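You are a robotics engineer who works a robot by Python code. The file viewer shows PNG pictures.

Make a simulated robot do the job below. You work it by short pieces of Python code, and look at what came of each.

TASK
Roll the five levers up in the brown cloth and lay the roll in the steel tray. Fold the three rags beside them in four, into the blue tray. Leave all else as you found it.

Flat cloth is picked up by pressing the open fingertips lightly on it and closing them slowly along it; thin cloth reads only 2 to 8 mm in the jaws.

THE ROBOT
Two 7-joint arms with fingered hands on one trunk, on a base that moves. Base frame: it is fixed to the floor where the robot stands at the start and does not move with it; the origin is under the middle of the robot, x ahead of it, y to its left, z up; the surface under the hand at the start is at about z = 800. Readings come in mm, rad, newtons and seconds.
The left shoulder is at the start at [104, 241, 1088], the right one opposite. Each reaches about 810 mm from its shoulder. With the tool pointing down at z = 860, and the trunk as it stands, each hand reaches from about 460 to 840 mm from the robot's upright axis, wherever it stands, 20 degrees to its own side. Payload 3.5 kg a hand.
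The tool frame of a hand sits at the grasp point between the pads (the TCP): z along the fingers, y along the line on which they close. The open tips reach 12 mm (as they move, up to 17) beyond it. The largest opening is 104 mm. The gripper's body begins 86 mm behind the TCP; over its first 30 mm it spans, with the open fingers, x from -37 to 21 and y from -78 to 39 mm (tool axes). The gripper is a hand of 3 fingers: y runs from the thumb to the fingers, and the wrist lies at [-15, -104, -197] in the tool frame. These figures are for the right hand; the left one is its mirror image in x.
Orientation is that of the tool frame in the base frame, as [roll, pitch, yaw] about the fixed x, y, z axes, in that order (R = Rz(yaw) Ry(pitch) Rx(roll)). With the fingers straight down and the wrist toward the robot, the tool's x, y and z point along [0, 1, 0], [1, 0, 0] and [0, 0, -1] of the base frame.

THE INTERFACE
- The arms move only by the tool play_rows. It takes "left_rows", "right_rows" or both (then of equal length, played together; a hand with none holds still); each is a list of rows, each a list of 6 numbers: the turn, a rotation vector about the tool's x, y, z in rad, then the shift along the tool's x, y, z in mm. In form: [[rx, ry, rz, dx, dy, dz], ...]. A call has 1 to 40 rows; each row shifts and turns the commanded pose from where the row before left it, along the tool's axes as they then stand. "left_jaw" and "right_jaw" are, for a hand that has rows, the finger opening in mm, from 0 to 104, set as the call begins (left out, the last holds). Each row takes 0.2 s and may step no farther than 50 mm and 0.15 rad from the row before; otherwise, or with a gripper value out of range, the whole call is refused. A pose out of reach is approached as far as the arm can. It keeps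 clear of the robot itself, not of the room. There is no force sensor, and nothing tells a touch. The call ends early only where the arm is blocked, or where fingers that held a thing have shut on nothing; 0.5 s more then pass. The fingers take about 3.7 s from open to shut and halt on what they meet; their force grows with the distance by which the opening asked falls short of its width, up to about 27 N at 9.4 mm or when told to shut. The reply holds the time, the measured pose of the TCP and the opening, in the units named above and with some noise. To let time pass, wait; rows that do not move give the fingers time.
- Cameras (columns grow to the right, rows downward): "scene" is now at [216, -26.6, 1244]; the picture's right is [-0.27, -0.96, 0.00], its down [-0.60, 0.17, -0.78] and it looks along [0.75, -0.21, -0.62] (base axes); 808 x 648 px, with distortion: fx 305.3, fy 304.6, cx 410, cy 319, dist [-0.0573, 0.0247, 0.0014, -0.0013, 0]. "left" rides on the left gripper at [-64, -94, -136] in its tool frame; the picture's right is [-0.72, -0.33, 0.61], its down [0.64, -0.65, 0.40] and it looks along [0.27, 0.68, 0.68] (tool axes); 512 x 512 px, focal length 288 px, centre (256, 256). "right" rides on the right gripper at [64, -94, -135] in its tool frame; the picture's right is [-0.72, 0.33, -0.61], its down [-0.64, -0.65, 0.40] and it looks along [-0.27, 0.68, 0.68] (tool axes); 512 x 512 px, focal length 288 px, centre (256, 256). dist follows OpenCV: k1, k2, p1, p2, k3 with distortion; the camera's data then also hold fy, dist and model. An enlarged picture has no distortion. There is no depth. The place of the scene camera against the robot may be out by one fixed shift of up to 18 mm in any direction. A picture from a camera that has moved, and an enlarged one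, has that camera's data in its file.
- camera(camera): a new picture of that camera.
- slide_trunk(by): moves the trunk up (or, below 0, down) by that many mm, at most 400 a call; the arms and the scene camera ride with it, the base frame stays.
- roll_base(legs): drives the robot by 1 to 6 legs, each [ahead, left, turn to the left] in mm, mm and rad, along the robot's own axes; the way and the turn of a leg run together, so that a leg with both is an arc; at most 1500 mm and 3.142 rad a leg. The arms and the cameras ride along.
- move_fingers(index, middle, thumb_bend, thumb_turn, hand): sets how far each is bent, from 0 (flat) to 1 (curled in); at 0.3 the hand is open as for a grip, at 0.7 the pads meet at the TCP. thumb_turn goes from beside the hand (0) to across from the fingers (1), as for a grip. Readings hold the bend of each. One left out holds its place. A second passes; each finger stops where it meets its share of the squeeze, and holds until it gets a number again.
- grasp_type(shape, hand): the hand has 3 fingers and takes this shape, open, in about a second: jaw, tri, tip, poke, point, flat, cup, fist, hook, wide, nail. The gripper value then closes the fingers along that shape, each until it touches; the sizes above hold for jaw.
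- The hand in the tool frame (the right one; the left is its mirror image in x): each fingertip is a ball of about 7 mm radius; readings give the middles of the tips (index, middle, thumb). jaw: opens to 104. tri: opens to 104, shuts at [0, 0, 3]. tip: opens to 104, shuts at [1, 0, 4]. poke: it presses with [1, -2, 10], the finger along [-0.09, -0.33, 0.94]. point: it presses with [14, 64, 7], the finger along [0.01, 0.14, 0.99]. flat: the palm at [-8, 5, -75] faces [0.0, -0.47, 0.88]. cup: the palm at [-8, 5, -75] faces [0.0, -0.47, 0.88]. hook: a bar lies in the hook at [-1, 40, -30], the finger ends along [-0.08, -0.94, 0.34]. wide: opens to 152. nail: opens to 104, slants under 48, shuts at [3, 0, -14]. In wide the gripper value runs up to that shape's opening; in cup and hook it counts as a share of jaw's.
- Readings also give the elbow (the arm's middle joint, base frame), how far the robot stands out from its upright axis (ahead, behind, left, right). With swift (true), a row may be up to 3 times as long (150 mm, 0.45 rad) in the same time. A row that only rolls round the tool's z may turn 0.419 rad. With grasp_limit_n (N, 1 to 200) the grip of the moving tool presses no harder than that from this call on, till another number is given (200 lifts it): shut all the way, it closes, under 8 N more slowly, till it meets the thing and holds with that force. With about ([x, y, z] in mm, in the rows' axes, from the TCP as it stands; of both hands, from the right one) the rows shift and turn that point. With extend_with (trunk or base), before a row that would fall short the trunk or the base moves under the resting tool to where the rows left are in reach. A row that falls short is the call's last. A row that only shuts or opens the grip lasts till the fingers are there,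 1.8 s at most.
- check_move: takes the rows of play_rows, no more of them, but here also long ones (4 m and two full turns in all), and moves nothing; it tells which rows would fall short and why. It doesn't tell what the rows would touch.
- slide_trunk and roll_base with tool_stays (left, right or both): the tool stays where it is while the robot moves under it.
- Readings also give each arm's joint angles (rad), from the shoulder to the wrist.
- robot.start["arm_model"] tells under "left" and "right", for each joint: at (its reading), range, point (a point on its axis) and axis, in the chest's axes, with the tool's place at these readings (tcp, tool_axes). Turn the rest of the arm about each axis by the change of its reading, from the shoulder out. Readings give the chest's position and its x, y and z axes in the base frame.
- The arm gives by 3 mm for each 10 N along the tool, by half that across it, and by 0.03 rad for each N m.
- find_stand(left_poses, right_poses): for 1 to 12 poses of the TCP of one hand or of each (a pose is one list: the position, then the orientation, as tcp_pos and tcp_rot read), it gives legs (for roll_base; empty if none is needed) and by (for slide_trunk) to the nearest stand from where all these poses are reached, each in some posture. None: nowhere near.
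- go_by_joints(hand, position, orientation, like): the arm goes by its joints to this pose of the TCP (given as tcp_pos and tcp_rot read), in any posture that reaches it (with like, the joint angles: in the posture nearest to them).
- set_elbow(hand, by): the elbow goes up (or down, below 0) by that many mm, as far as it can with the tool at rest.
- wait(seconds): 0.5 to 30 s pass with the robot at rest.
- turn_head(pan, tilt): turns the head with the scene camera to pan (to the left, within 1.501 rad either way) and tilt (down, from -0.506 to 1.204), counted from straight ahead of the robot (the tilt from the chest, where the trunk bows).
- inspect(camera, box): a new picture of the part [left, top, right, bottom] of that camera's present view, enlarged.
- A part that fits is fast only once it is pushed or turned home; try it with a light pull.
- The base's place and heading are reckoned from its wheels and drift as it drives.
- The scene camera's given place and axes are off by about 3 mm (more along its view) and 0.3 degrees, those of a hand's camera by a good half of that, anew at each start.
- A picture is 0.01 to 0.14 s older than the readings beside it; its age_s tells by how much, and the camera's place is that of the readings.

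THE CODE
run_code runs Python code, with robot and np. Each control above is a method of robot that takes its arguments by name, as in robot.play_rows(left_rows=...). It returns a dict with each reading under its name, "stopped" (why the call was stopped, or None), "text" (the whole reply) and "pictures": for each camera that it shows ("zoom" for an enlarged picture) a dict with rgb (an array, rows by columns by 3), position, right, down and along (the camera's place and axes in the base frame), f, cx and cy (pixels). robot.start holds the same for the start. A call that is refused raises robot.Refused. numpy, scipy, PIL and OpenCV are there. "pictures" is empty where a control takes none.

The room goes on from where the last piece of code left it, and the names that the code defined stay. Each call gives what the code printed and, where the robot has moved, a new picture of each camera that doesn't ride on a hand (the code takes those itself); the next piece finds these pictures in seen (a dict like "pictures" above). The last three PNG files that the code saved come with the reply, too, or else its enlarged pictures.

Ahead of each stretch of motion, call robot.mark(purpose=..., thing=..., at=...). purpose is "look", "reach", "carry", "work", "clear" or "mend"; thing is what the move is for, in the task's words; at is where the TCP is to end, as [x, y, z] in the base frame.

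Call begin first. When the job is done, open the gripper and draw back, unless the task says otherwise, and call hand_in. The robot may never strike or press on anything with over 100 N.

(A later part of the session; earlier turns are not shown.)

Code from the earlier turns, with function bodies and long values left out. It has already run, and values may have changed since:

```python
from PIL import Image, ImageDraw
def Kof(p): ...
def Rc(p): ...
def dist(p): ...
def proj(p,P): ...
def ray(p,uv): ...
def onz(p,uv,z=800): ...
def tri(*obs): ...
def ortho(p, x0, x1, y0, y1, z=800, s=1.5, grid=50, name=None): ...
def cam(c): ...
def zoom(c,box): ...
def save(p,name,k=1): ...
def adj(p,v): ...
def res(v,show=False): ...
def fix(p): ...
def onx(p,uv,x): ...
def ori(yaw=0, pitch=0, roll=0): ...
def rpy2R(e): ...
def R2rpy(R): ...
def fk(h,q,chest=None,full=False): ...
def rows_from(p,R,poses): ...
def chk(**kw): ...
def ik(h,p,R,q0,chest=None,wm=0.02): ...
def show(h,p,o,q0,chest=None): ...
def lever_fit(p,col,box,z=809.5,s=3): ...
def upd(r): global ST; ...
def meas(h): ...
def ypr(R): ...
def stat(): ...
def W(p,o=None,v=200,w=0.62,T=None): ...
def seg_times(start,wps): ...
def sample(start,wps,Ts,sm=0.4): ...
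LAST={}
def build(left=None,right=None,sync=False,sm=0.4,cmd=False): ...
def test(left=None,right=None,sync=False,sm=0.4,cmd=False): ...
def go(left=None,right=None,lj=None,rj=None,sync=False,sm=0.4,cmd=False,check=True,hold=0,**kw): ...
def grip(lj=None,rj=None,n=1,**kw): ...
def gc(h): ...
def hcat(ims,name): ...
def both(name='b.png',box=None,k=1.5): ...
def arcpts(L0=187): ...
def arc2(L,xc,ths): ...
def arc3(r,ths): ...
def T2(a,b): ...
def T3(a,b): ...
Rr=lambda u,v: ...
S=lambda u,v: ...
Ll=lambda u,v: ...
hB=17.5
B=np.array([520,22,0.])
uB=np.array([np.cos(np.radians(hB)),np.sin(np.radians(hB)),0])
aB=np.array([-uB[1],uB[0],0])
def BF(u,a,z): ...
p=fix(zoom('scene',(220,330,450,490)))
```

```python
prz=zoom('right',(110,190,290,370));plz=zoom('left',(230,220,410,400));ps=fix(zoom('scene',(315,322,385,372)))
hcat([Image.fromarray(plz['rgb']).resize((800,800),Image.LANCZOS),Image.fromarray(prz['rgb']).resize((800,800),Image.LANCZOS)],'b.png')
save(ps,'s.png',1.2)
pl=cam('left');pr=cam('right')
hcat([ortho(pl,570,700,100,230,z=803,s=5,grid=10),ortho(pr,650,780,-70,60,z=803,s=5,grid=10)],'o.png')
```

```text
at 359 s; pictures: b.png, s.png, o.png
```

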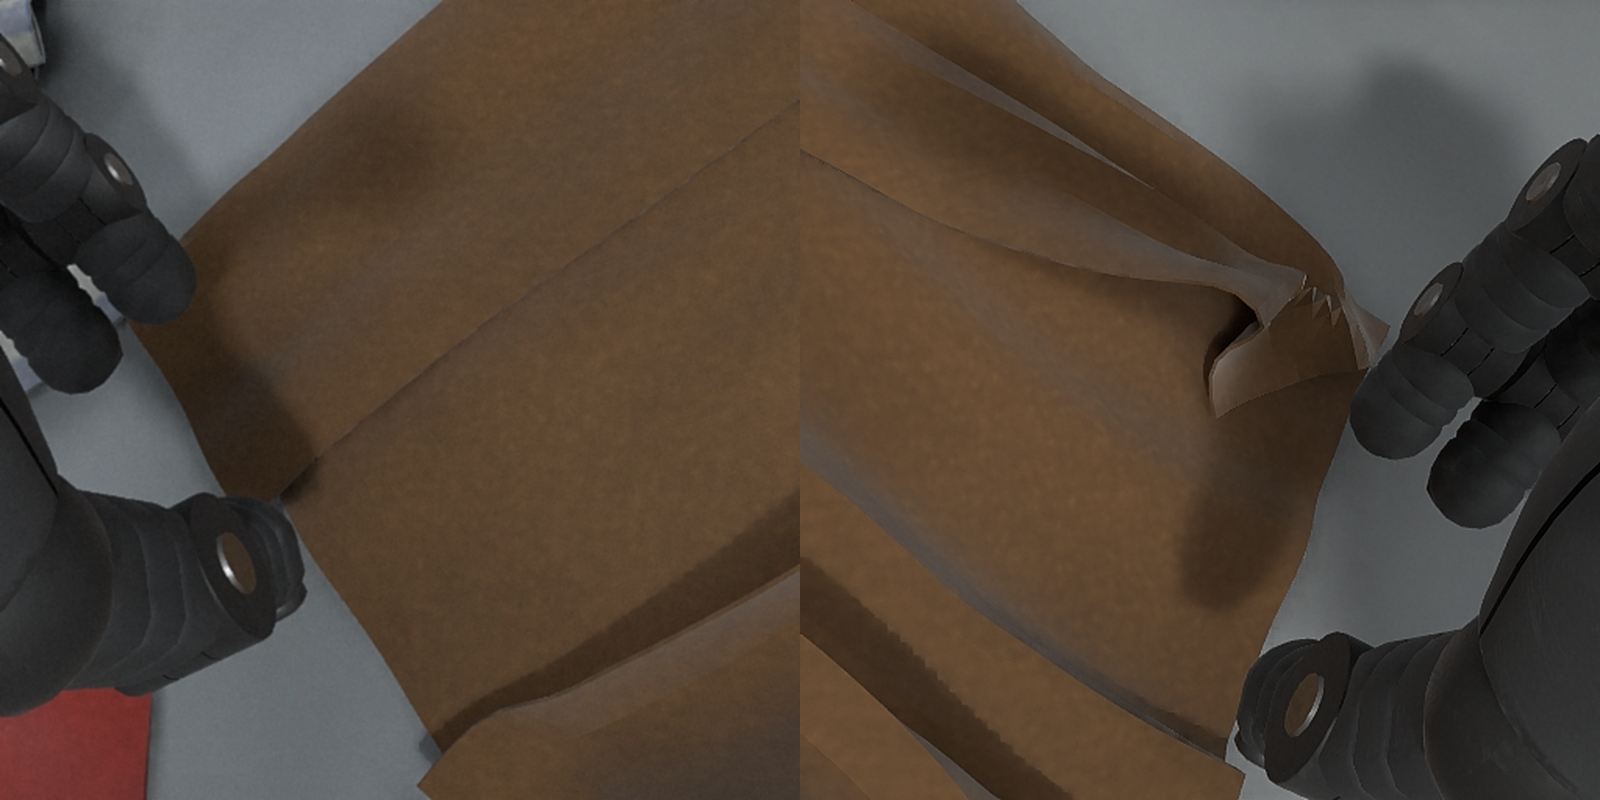

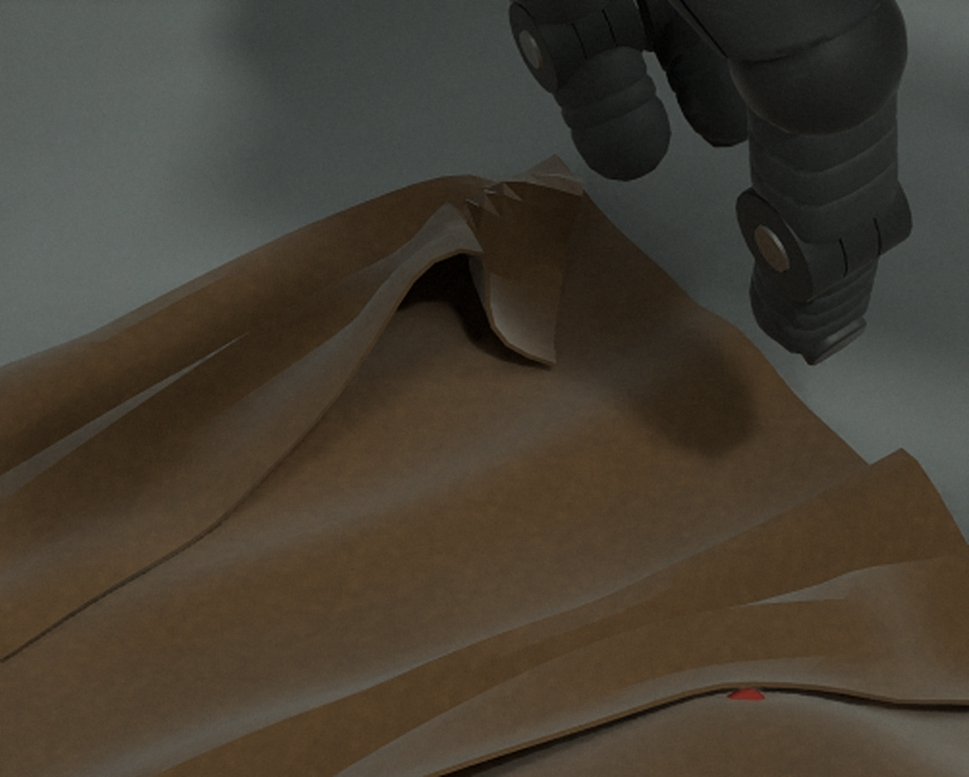

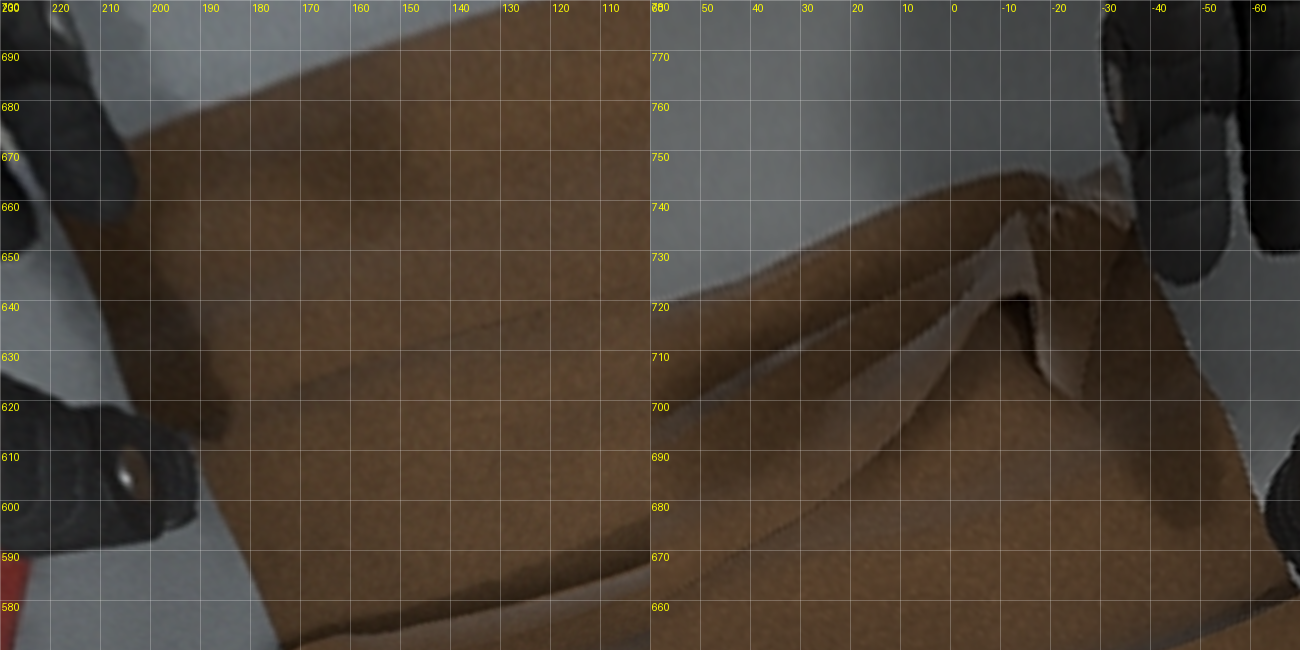

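```python
robot.mark(purpose='reach',thing='brown cloth',at=[711,-18,816])
PR=np.array([711,-18,816.3]);PL=np.array([641,192.3,811.3])
go(right=[W(PR+[-3,-3,24],(15,0),v=110),W(PR,(15,0),v=45)],left=[W(PL+[-2,0,22],(17,0.4),v=110),W(PL,(17,0.4),v=45)],rj=33,cmd=True,sync=True)
go(right=[W(PR+3*uB,(15,0),T=1.3)],left=[W(PL+17*uB,(17,0.4),T=1.3)],lj=0,rj=0,cmd=True,grasp_limit_n=18,hold=1)
robot.mark(purpose='work',thing='brown cloth',at=[712,-19,845])
go(right=[W(PR+[2,-1,28],(15,0),v=60)],left=[W(PL+15*uB+[0,0,30],(17,0),v=60)],cmd=True,sync=True)
both('b.png',(110,180,390,460))
save(zoom('scene',(200,290,440,470)),'z.png',1.5)
```

```text
left at [641.4 192.4 813.1] [17.   0.6 -0.1] err [0.4 0.1 1.8] w 30.8 tips [[-5.9, 22.2, 3.2], [10.9, 21.4, 3.7], [0.3, -23.3, 2.7]]
right at [710.4 -17.3 815.8] [15.2 -0.3  0.2] err [-0.6  0.7 -0.5] w 32.1 tips [[6.2, 23.1, 4.5], [-11.0, 23.5, 4.4], [0.0, -23.7, 2.8]]
["left joints allow a turn about the tool's z of: [2.094, -1.571]", "right joints allow a turn about the tool's z of: [0.873, -0.698]"]
left at [656.7 197.2 813.9] [17.   0.6 -0.1] err [-0.5 -0.2  2.6] w 0.0 tips [[-6.5, 2.2, 5.3], [11.1, -0.4, 3.8], [-1.0, -9.9, 4.2]]
right at [712.9 -16.8 817. ] [15.2 -0.2  0.2] err [-1.   0.3  0.7] w 0.0 tips [[7.2, 2.6, 3.5], [-8.7, -1.6, 4.1], [0.1, -1.1, 3.1]]
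["left joints allow a turn about the tool's z of: [1.92, -1.396]", "right joints allow a turn about the tool's z of: [0.698, -0.524]"]
left at [655.1 196.9 841.7] [17.  -0.1 -0.2] err [-0.2  0.1  0.4] w 0.0 tips [[-6.5, 2.2, 5.3], [11.1, -0.4, 3.8], [-1.2, -9.6, 3.5]]
right at [712.8 -18.3 844.4] [15.2 -0.3  0.2] err [-0.2  0.7  0.1] w 0.0 tips [[5.5, 4.6, 5.0], [-10.7, 2.9, 3.4], [-0.9, -4.6, 4.1]]
["left joints allow a turn about the tool's z of: [1.92, -1.396]", "right joints allow a turn about the tool's z of: [0.873, -0.698]"]
at 370 s; pictures: scene, b.png, z.png
```

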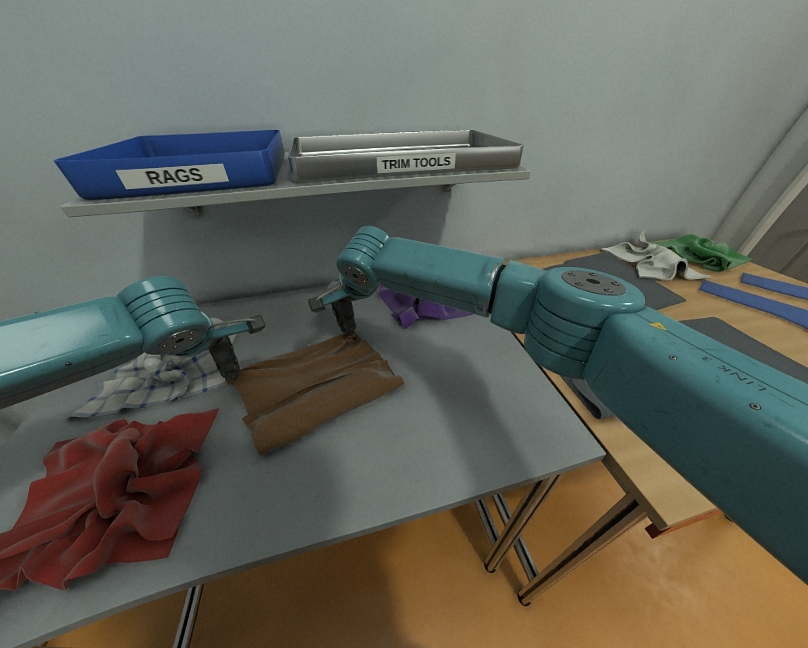

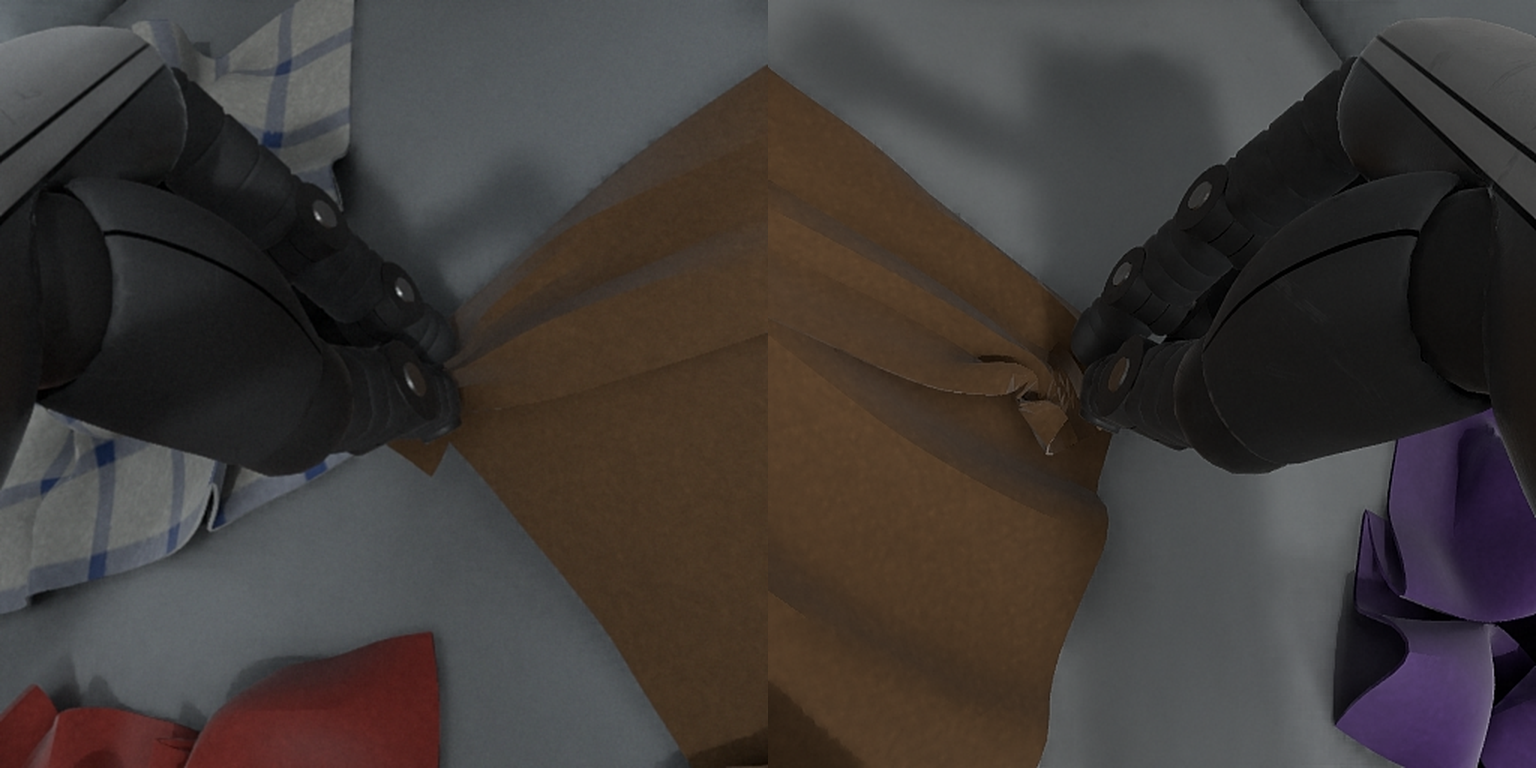

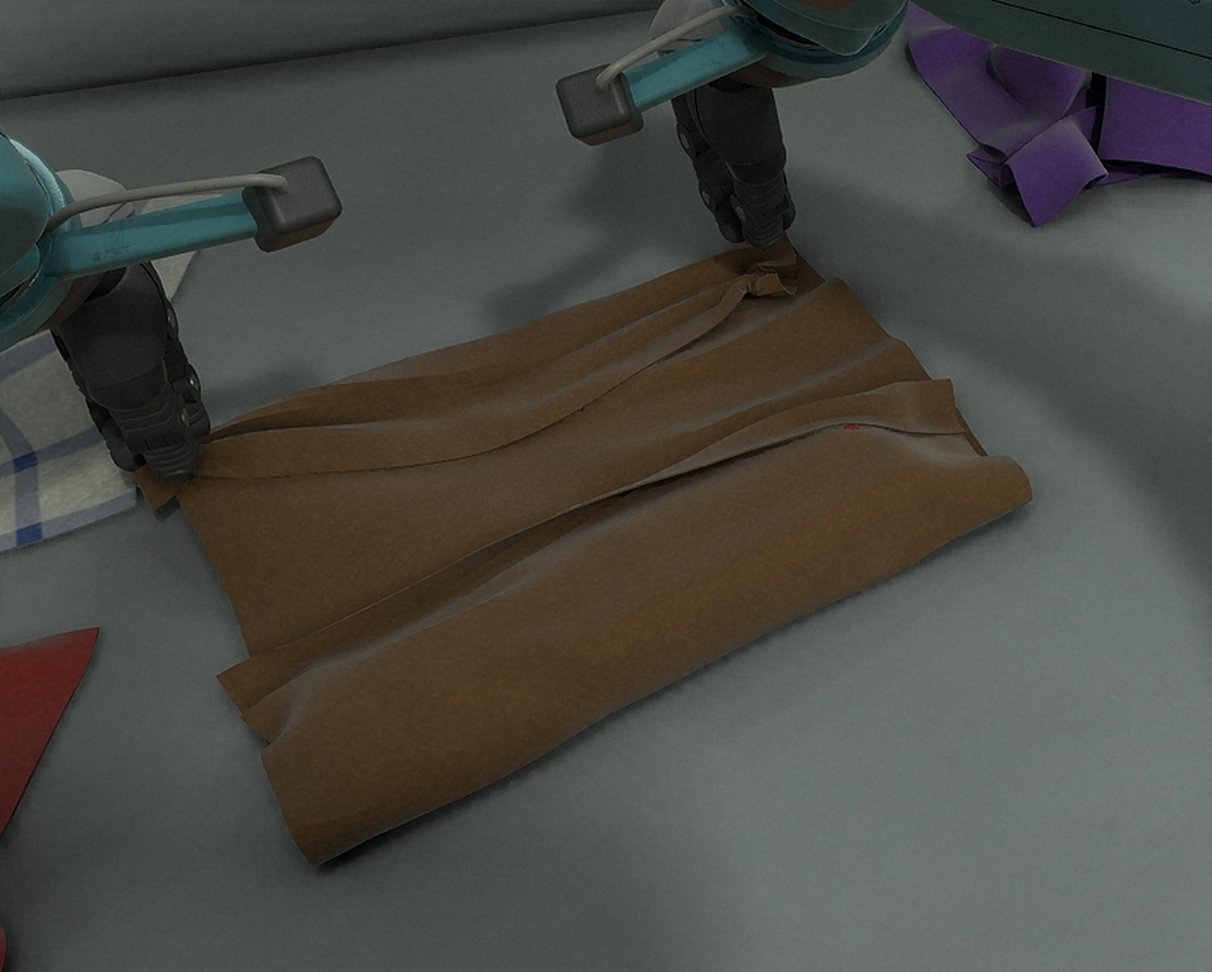

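```python
p=fix(zoom('scene',(220,310,440,480)));pr=cam('right')
ortho(p,450,770,-140,240,z=803,s=2.4,grid=20,name='o.png')
prz=zoom('right',(130,220,290,380));ps=fix(zoom('scene',(320,322,385,368)))
hcat([ortho(ps,650,780,-80,50,z=803,s=5,grid=10),ortho(pr,650,780,-80,50,z=803,s=5,grid=10)],'o2.png')
save(prz,'r.png',1.8)
```

```text
at 373 s; pictures: o.png, o2.png, r.png
```

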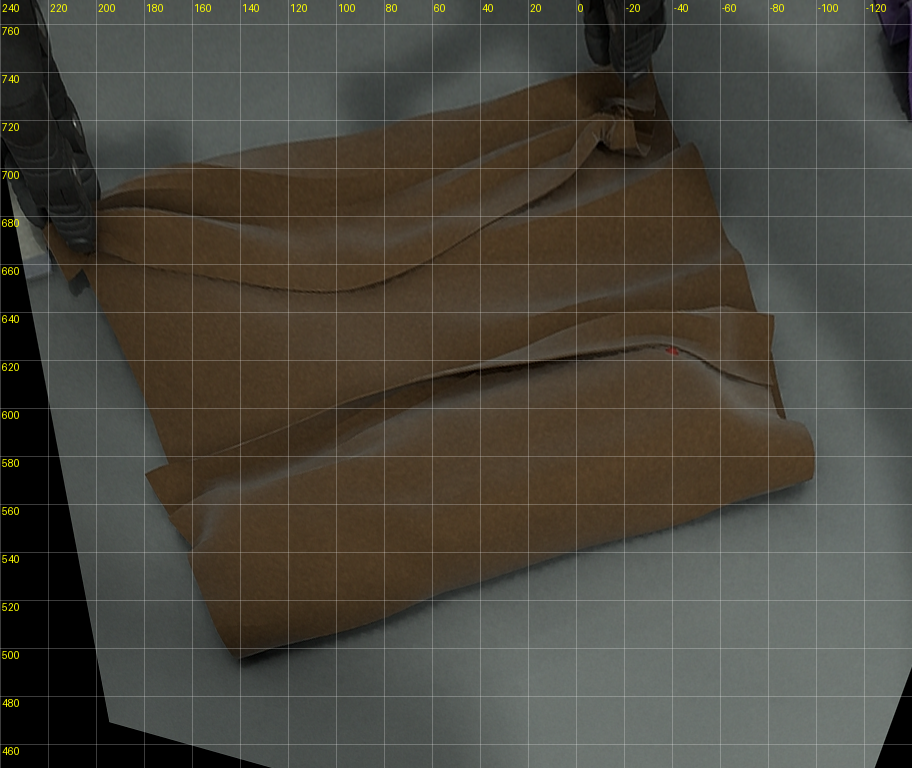

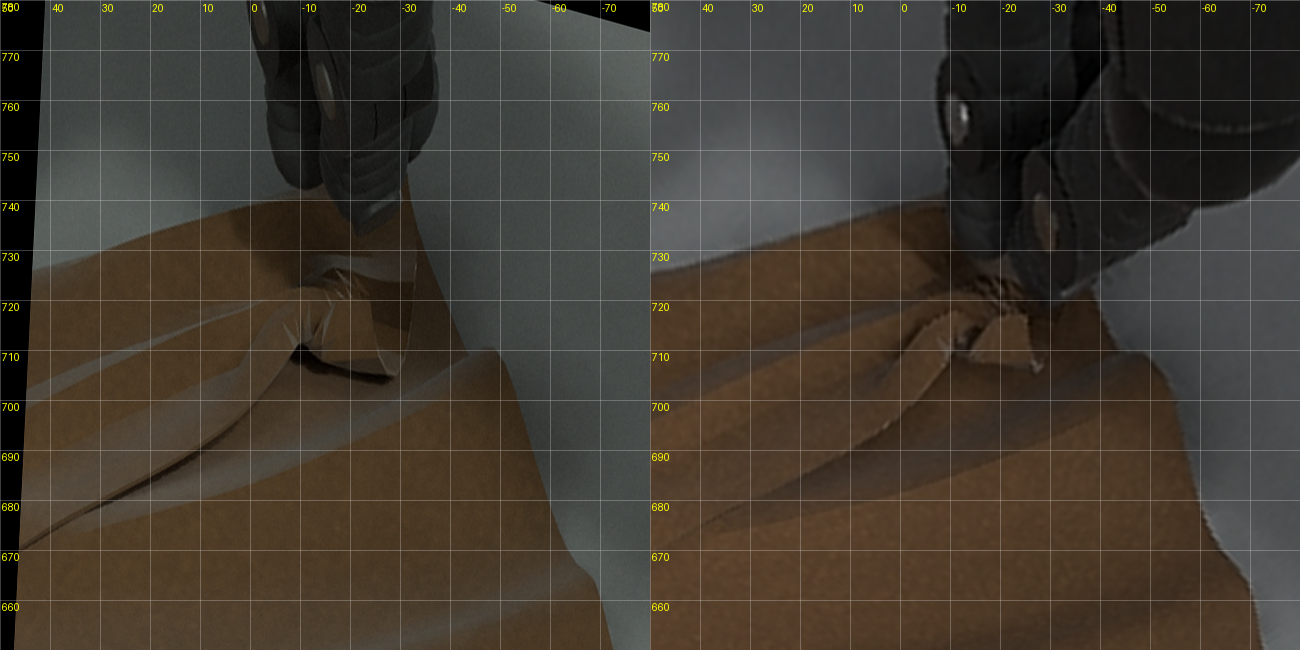

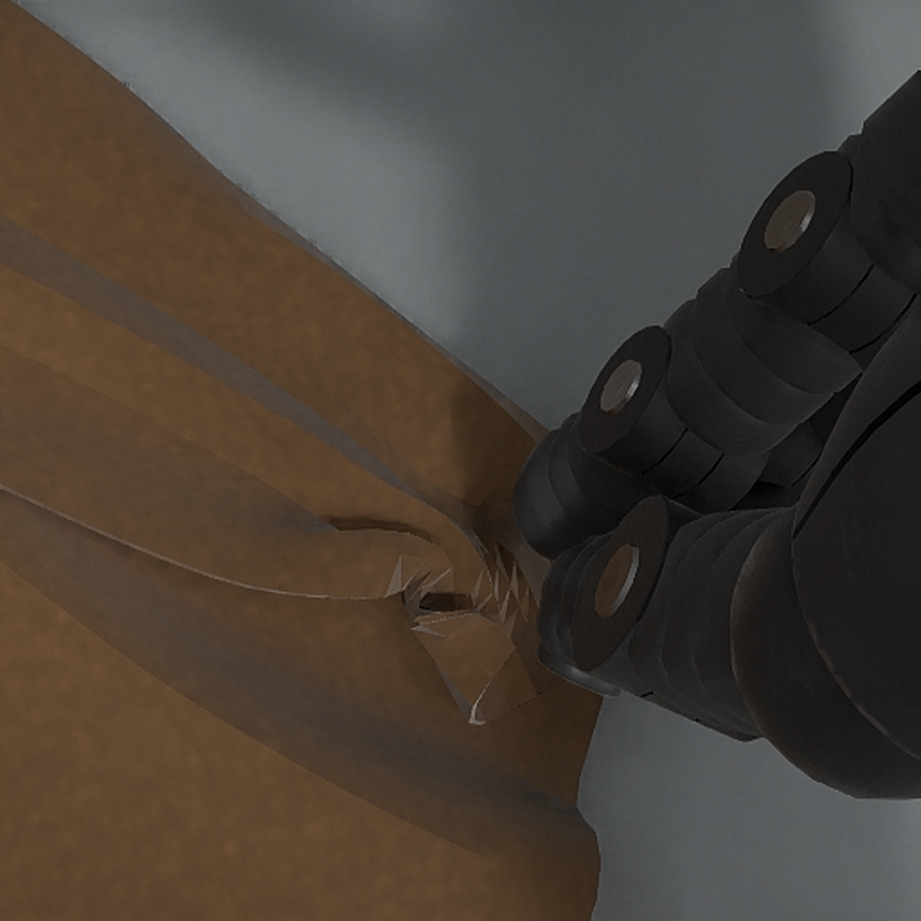

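```python
robot.mark(purpose='mend',thing='brown cloth',at=[716,-21,811])
PR=np.array([716.5,-21.5,810.8])
go(right=[W(PR+[0,0,26],(15,-0.5),T=0.8),W(PR,(15,-0.5),v=40)],rj=31,cmd=True)
go(right=[W(PR-10*uB,(15,-0.5),T=1.3)],rj=0,cmd=True,grasp_limit_n=18,hold=1)
robot.mark(purpose='work',thing='brown cloth',at=[690,-30,850])
go(right=[W(PR-22*uB+[0,-1,38],(15,0),v=70)],left=[W(LAST['left'][0]-14*uB+[0,0,10],(17,0),v=60)],cmd=True,sync=True)
both('b.png',(110,180,390,460))
save(zoom('scene',(200,290,440,470)),'z.png',1.5)
```

```text
right at [717.  -20.6 813. ] [15.2  0.   0.2] err [0.5 0.9 2.2] w 32.1 tips [[5.8, 21.7, 3.8], [-10.9, 22.0, 3.6], [-0.5, -24.6, 2.9]]
["right joints allow a turn about the tool's z of: [0.698, -0.524]"]
right at [707.6 -23.8 813.9] [15.2 -0.1  0.1] err [0.6 0.7 3.1] w 0.0 tips [[5.9, 4.4, 3.9], [-9.6, 2.0, 4.7], [-0.5, -9.7, 3.5]]
["right joints allow a turn about the tool's z of: [0.873, -0.698]"]
left at [641.8 193.3 851.6] [17.  -0.  -0.3] err [-0.2  0.7  0.3] w 0.0 tips [[-6.5, 2.2, 5.3], [11.1, -0.4, 3.8], [-1.2, -9.6, 3.5]]
right at [694.8 -29.1 848.3] [15.1 -0.2  0.2] err [-0.7  0.  -0.5] w 0.0 tips [[5.9, 4.4, 3.9], [-9.6, 2.0, 4.7], [-0.5, -9.7, 3.5]]
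["left joints allow a turn about the tool's z of: [2.094, -1.571]", "right joints allow a turn about the tool's z of: [1.047, -0.873]"]
at 384 s; pictures: scene, b.png, z.png
```

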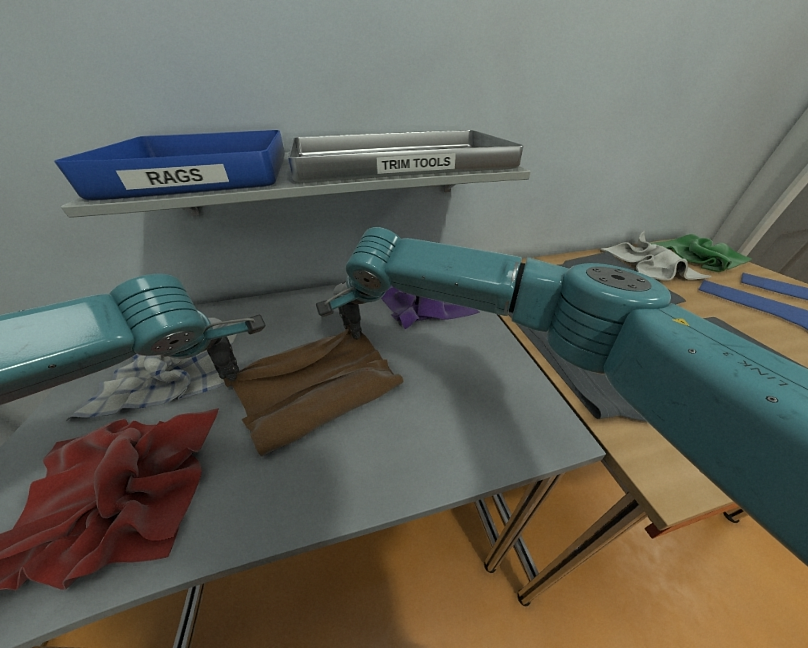

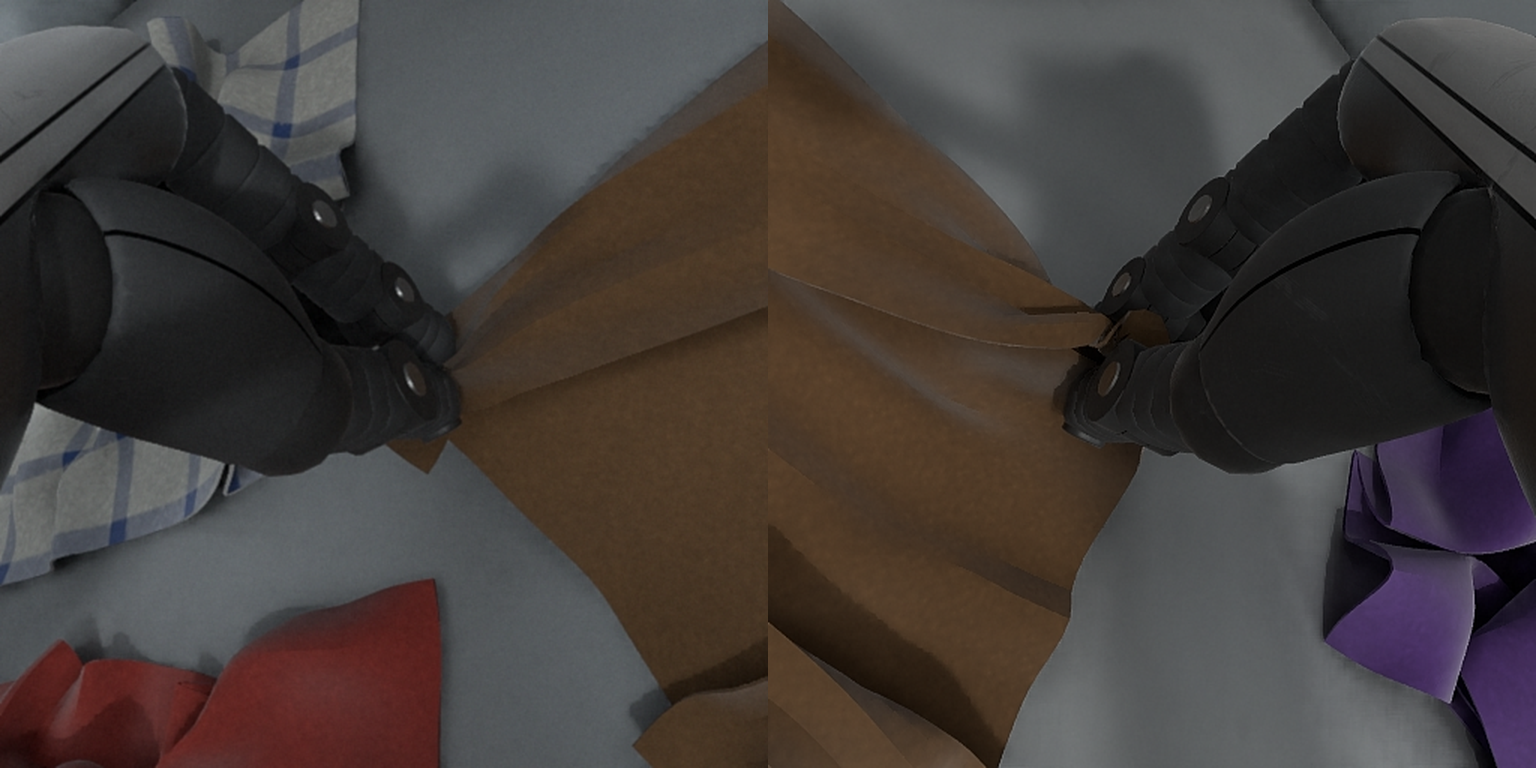

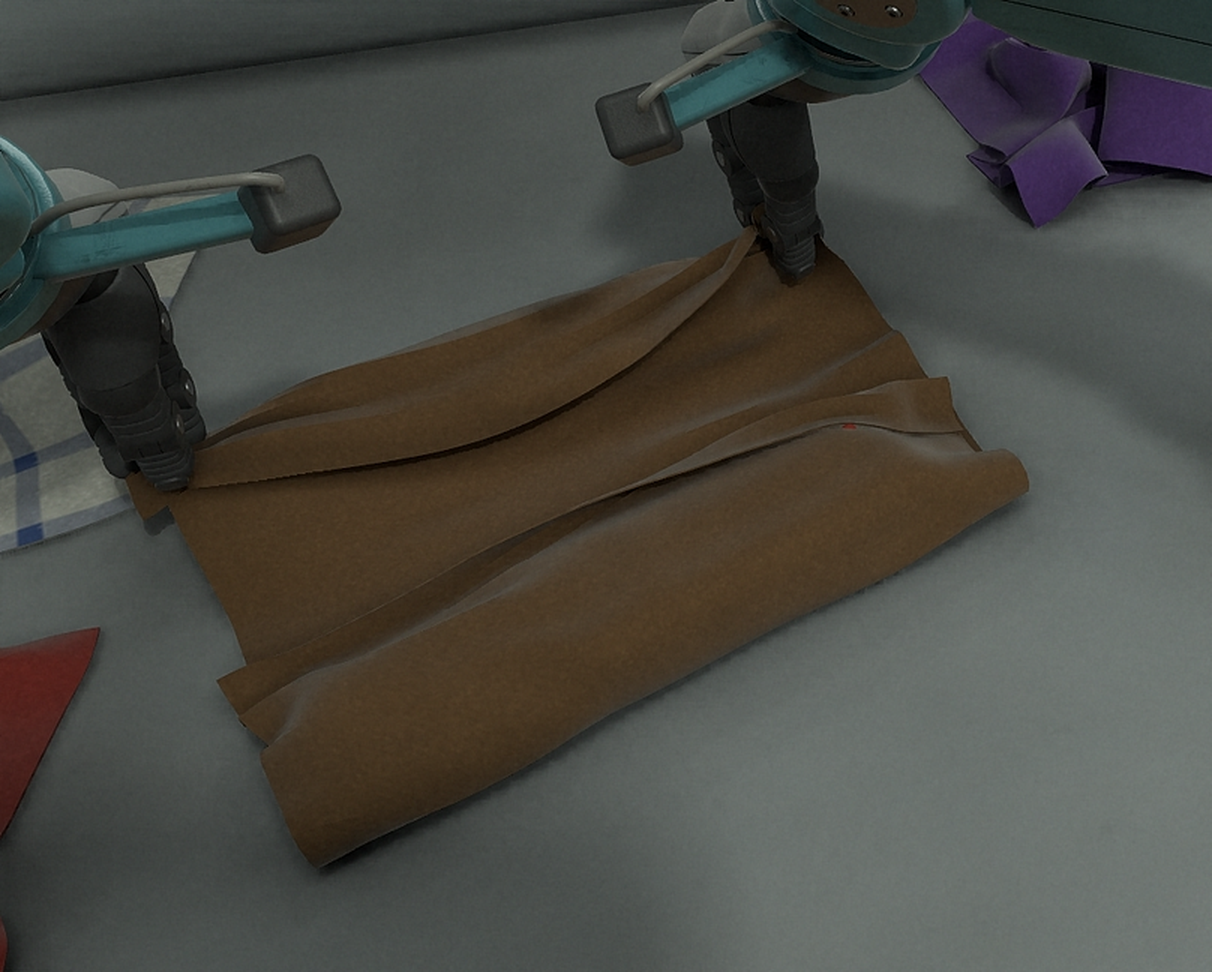

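```python
robot.mark(purpose='work',thing='brown cloth',at=list(BF(5,-108,862)))
go(right=[W(BF(115,-104,876),(16,0),v=80),W(BF(72,-106,887),(17,0),v=80),W(BF(32,-108,878),(17,0),v=80),W(BF(6,-108,860),(17,0),v=60)],
   left=[W(BF(122,123,882),(17,0),v=80),W(BF(74,120,893),(17,0),v=80),W(BF(28,118,882),(17,0),v=80),W(BF(0,117,862),(16,0),v=60)],cmd=True,sync=True)
both('b.png')
p=fix(zoom('scene',(220,330,450,490)));save(p,'z.png',1.5)
```

```text
left at [484.6 133.1 862.2] [16.  -0.2 -0.1] err [-0.2 -0.5  0.2] w 0.0 tips [[-6.5, 2.2, 5.3], [11.1, -0.4, 3.8], [-1.2, -9.6, 3.5]]
right at [558.3 -79.3 859.6] [17.1 -0.   0.3] err [ 0.1 -0.1 -0.4] w 0.0 tips [[5.9, 4.4, 3.9], [-9.6, 2.0, 4.7], [-0.5, -9.7, 3.5]]
["left joints allow a turn about the tool's z of: [4.538, -1.222]", "right joints allow a turn about the tool's z of: [2.618, -2.618]"]
at 390 s; pictures: scene, b.png, z.png
```

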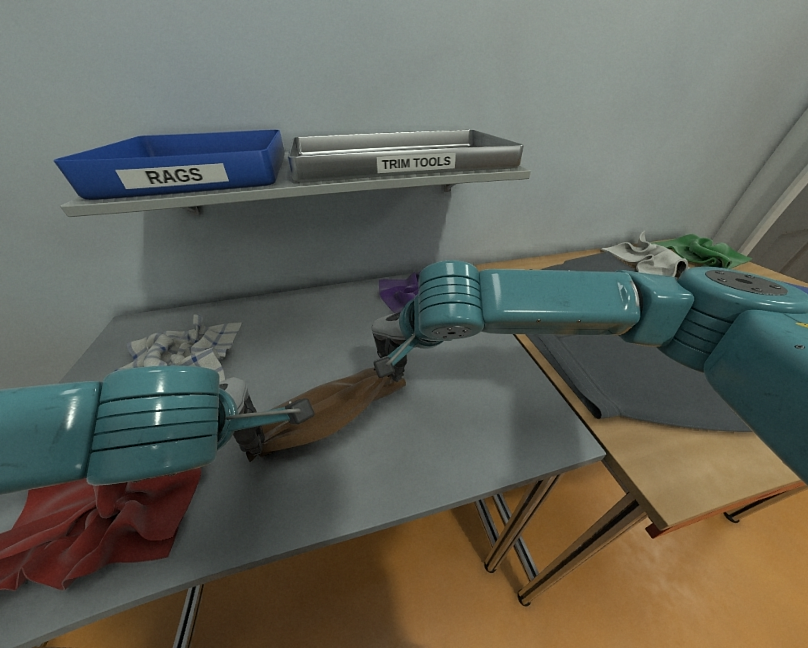

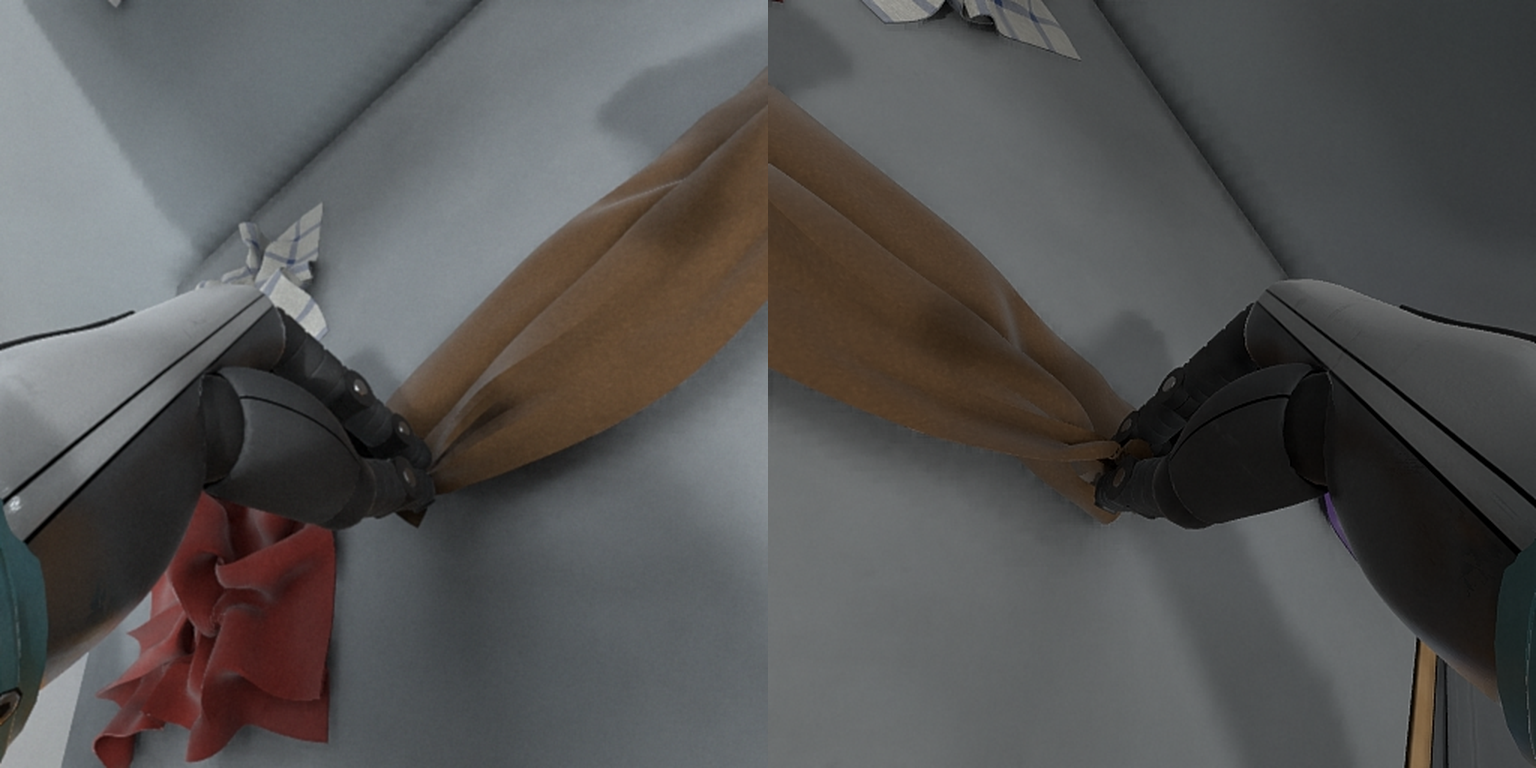

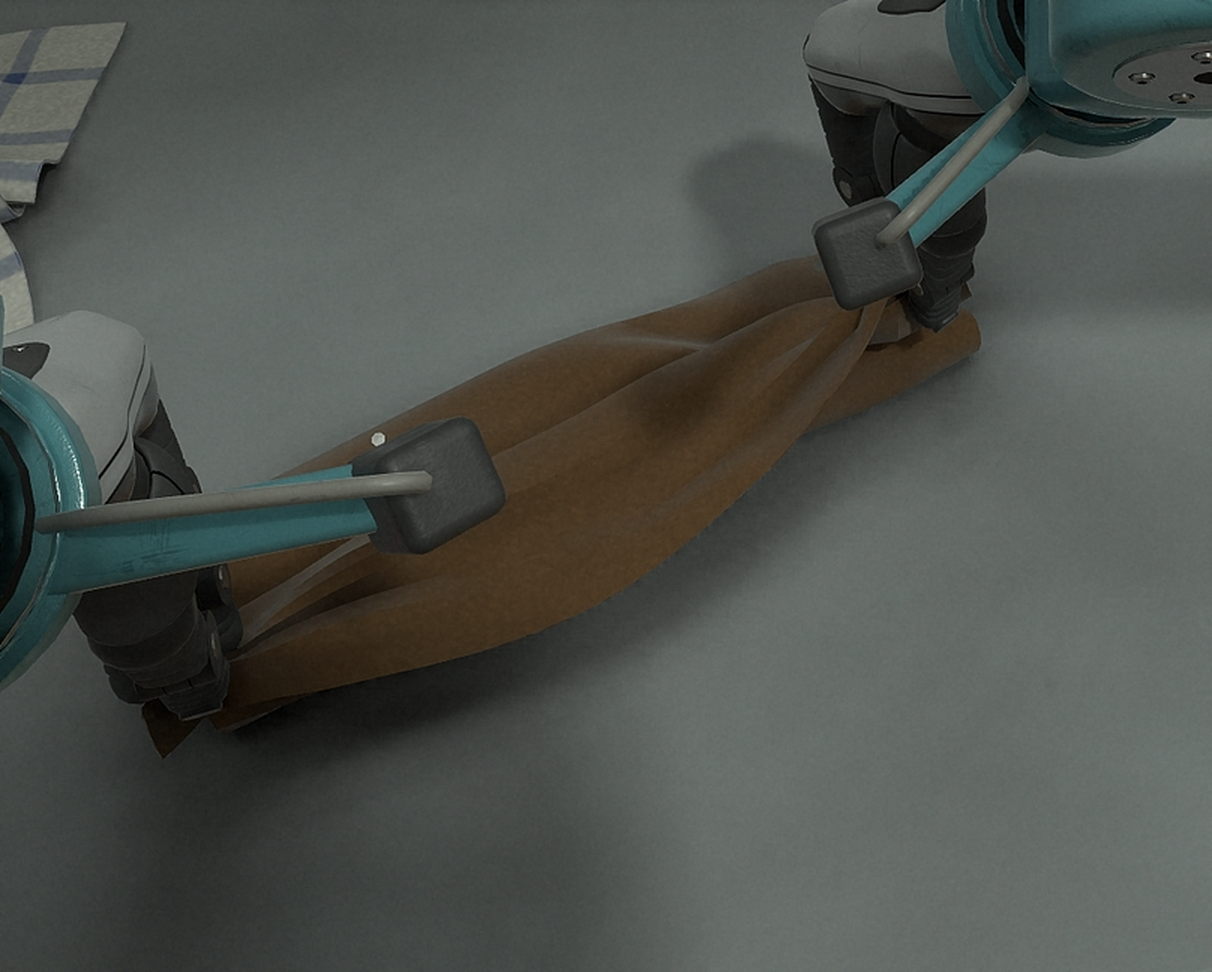

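```python
robot.mark(purpose='work',thing='brown cloth',at=list(BF(-24,-108,832)))
go(right=[W(BF(-12,-108,848),(17,0),v=55),W(BF(-24,-108,832),(17,0),v=45)],
   left=[W(BF(-20,117,848),(15,0),v=55),W(BF(-32,117,830),(14,0),v=45)],cmd=True,sync=True)
both('b.png')
p=fix(zoom('scene',(220,340,450,500)));save(p,'z.png',1.5)
pl=cam('left');pr=cam('right')
hcat([ortho(pl,440,660,-130,190,z=815,s=2.5,grid=20),ortho(pr,440,660,-130,190,z=815,s=2.5,grid=20)],'o.png')
```

```text
left at [454.2 123.8 830.5] [14.3  0.2 -0.3] err [-0.1 -0.2  0.5] w 0.0 tips [[-6.5, 2.2, 5.3], [11.1, -0.4, 3.8], [-1.2, -9.6, 3.5]]
right at [529.5 -88.2 832. ] [17.1 -0.   0.3] err [-0.1  0.   0. ] w 0.0 tips [[5.9, 4.4, 3.9], [-9.6, 2.0, 4.7], [-0.5, -9.7, 3.5]]
["left joints allow a turn about the tool's z of: [4.712, -1.047]", "right joints allow a turn about the tool's z of: [2.094, -3.665]"]
at 396 s; pictures: scene, b.png, z.png, o.png
```

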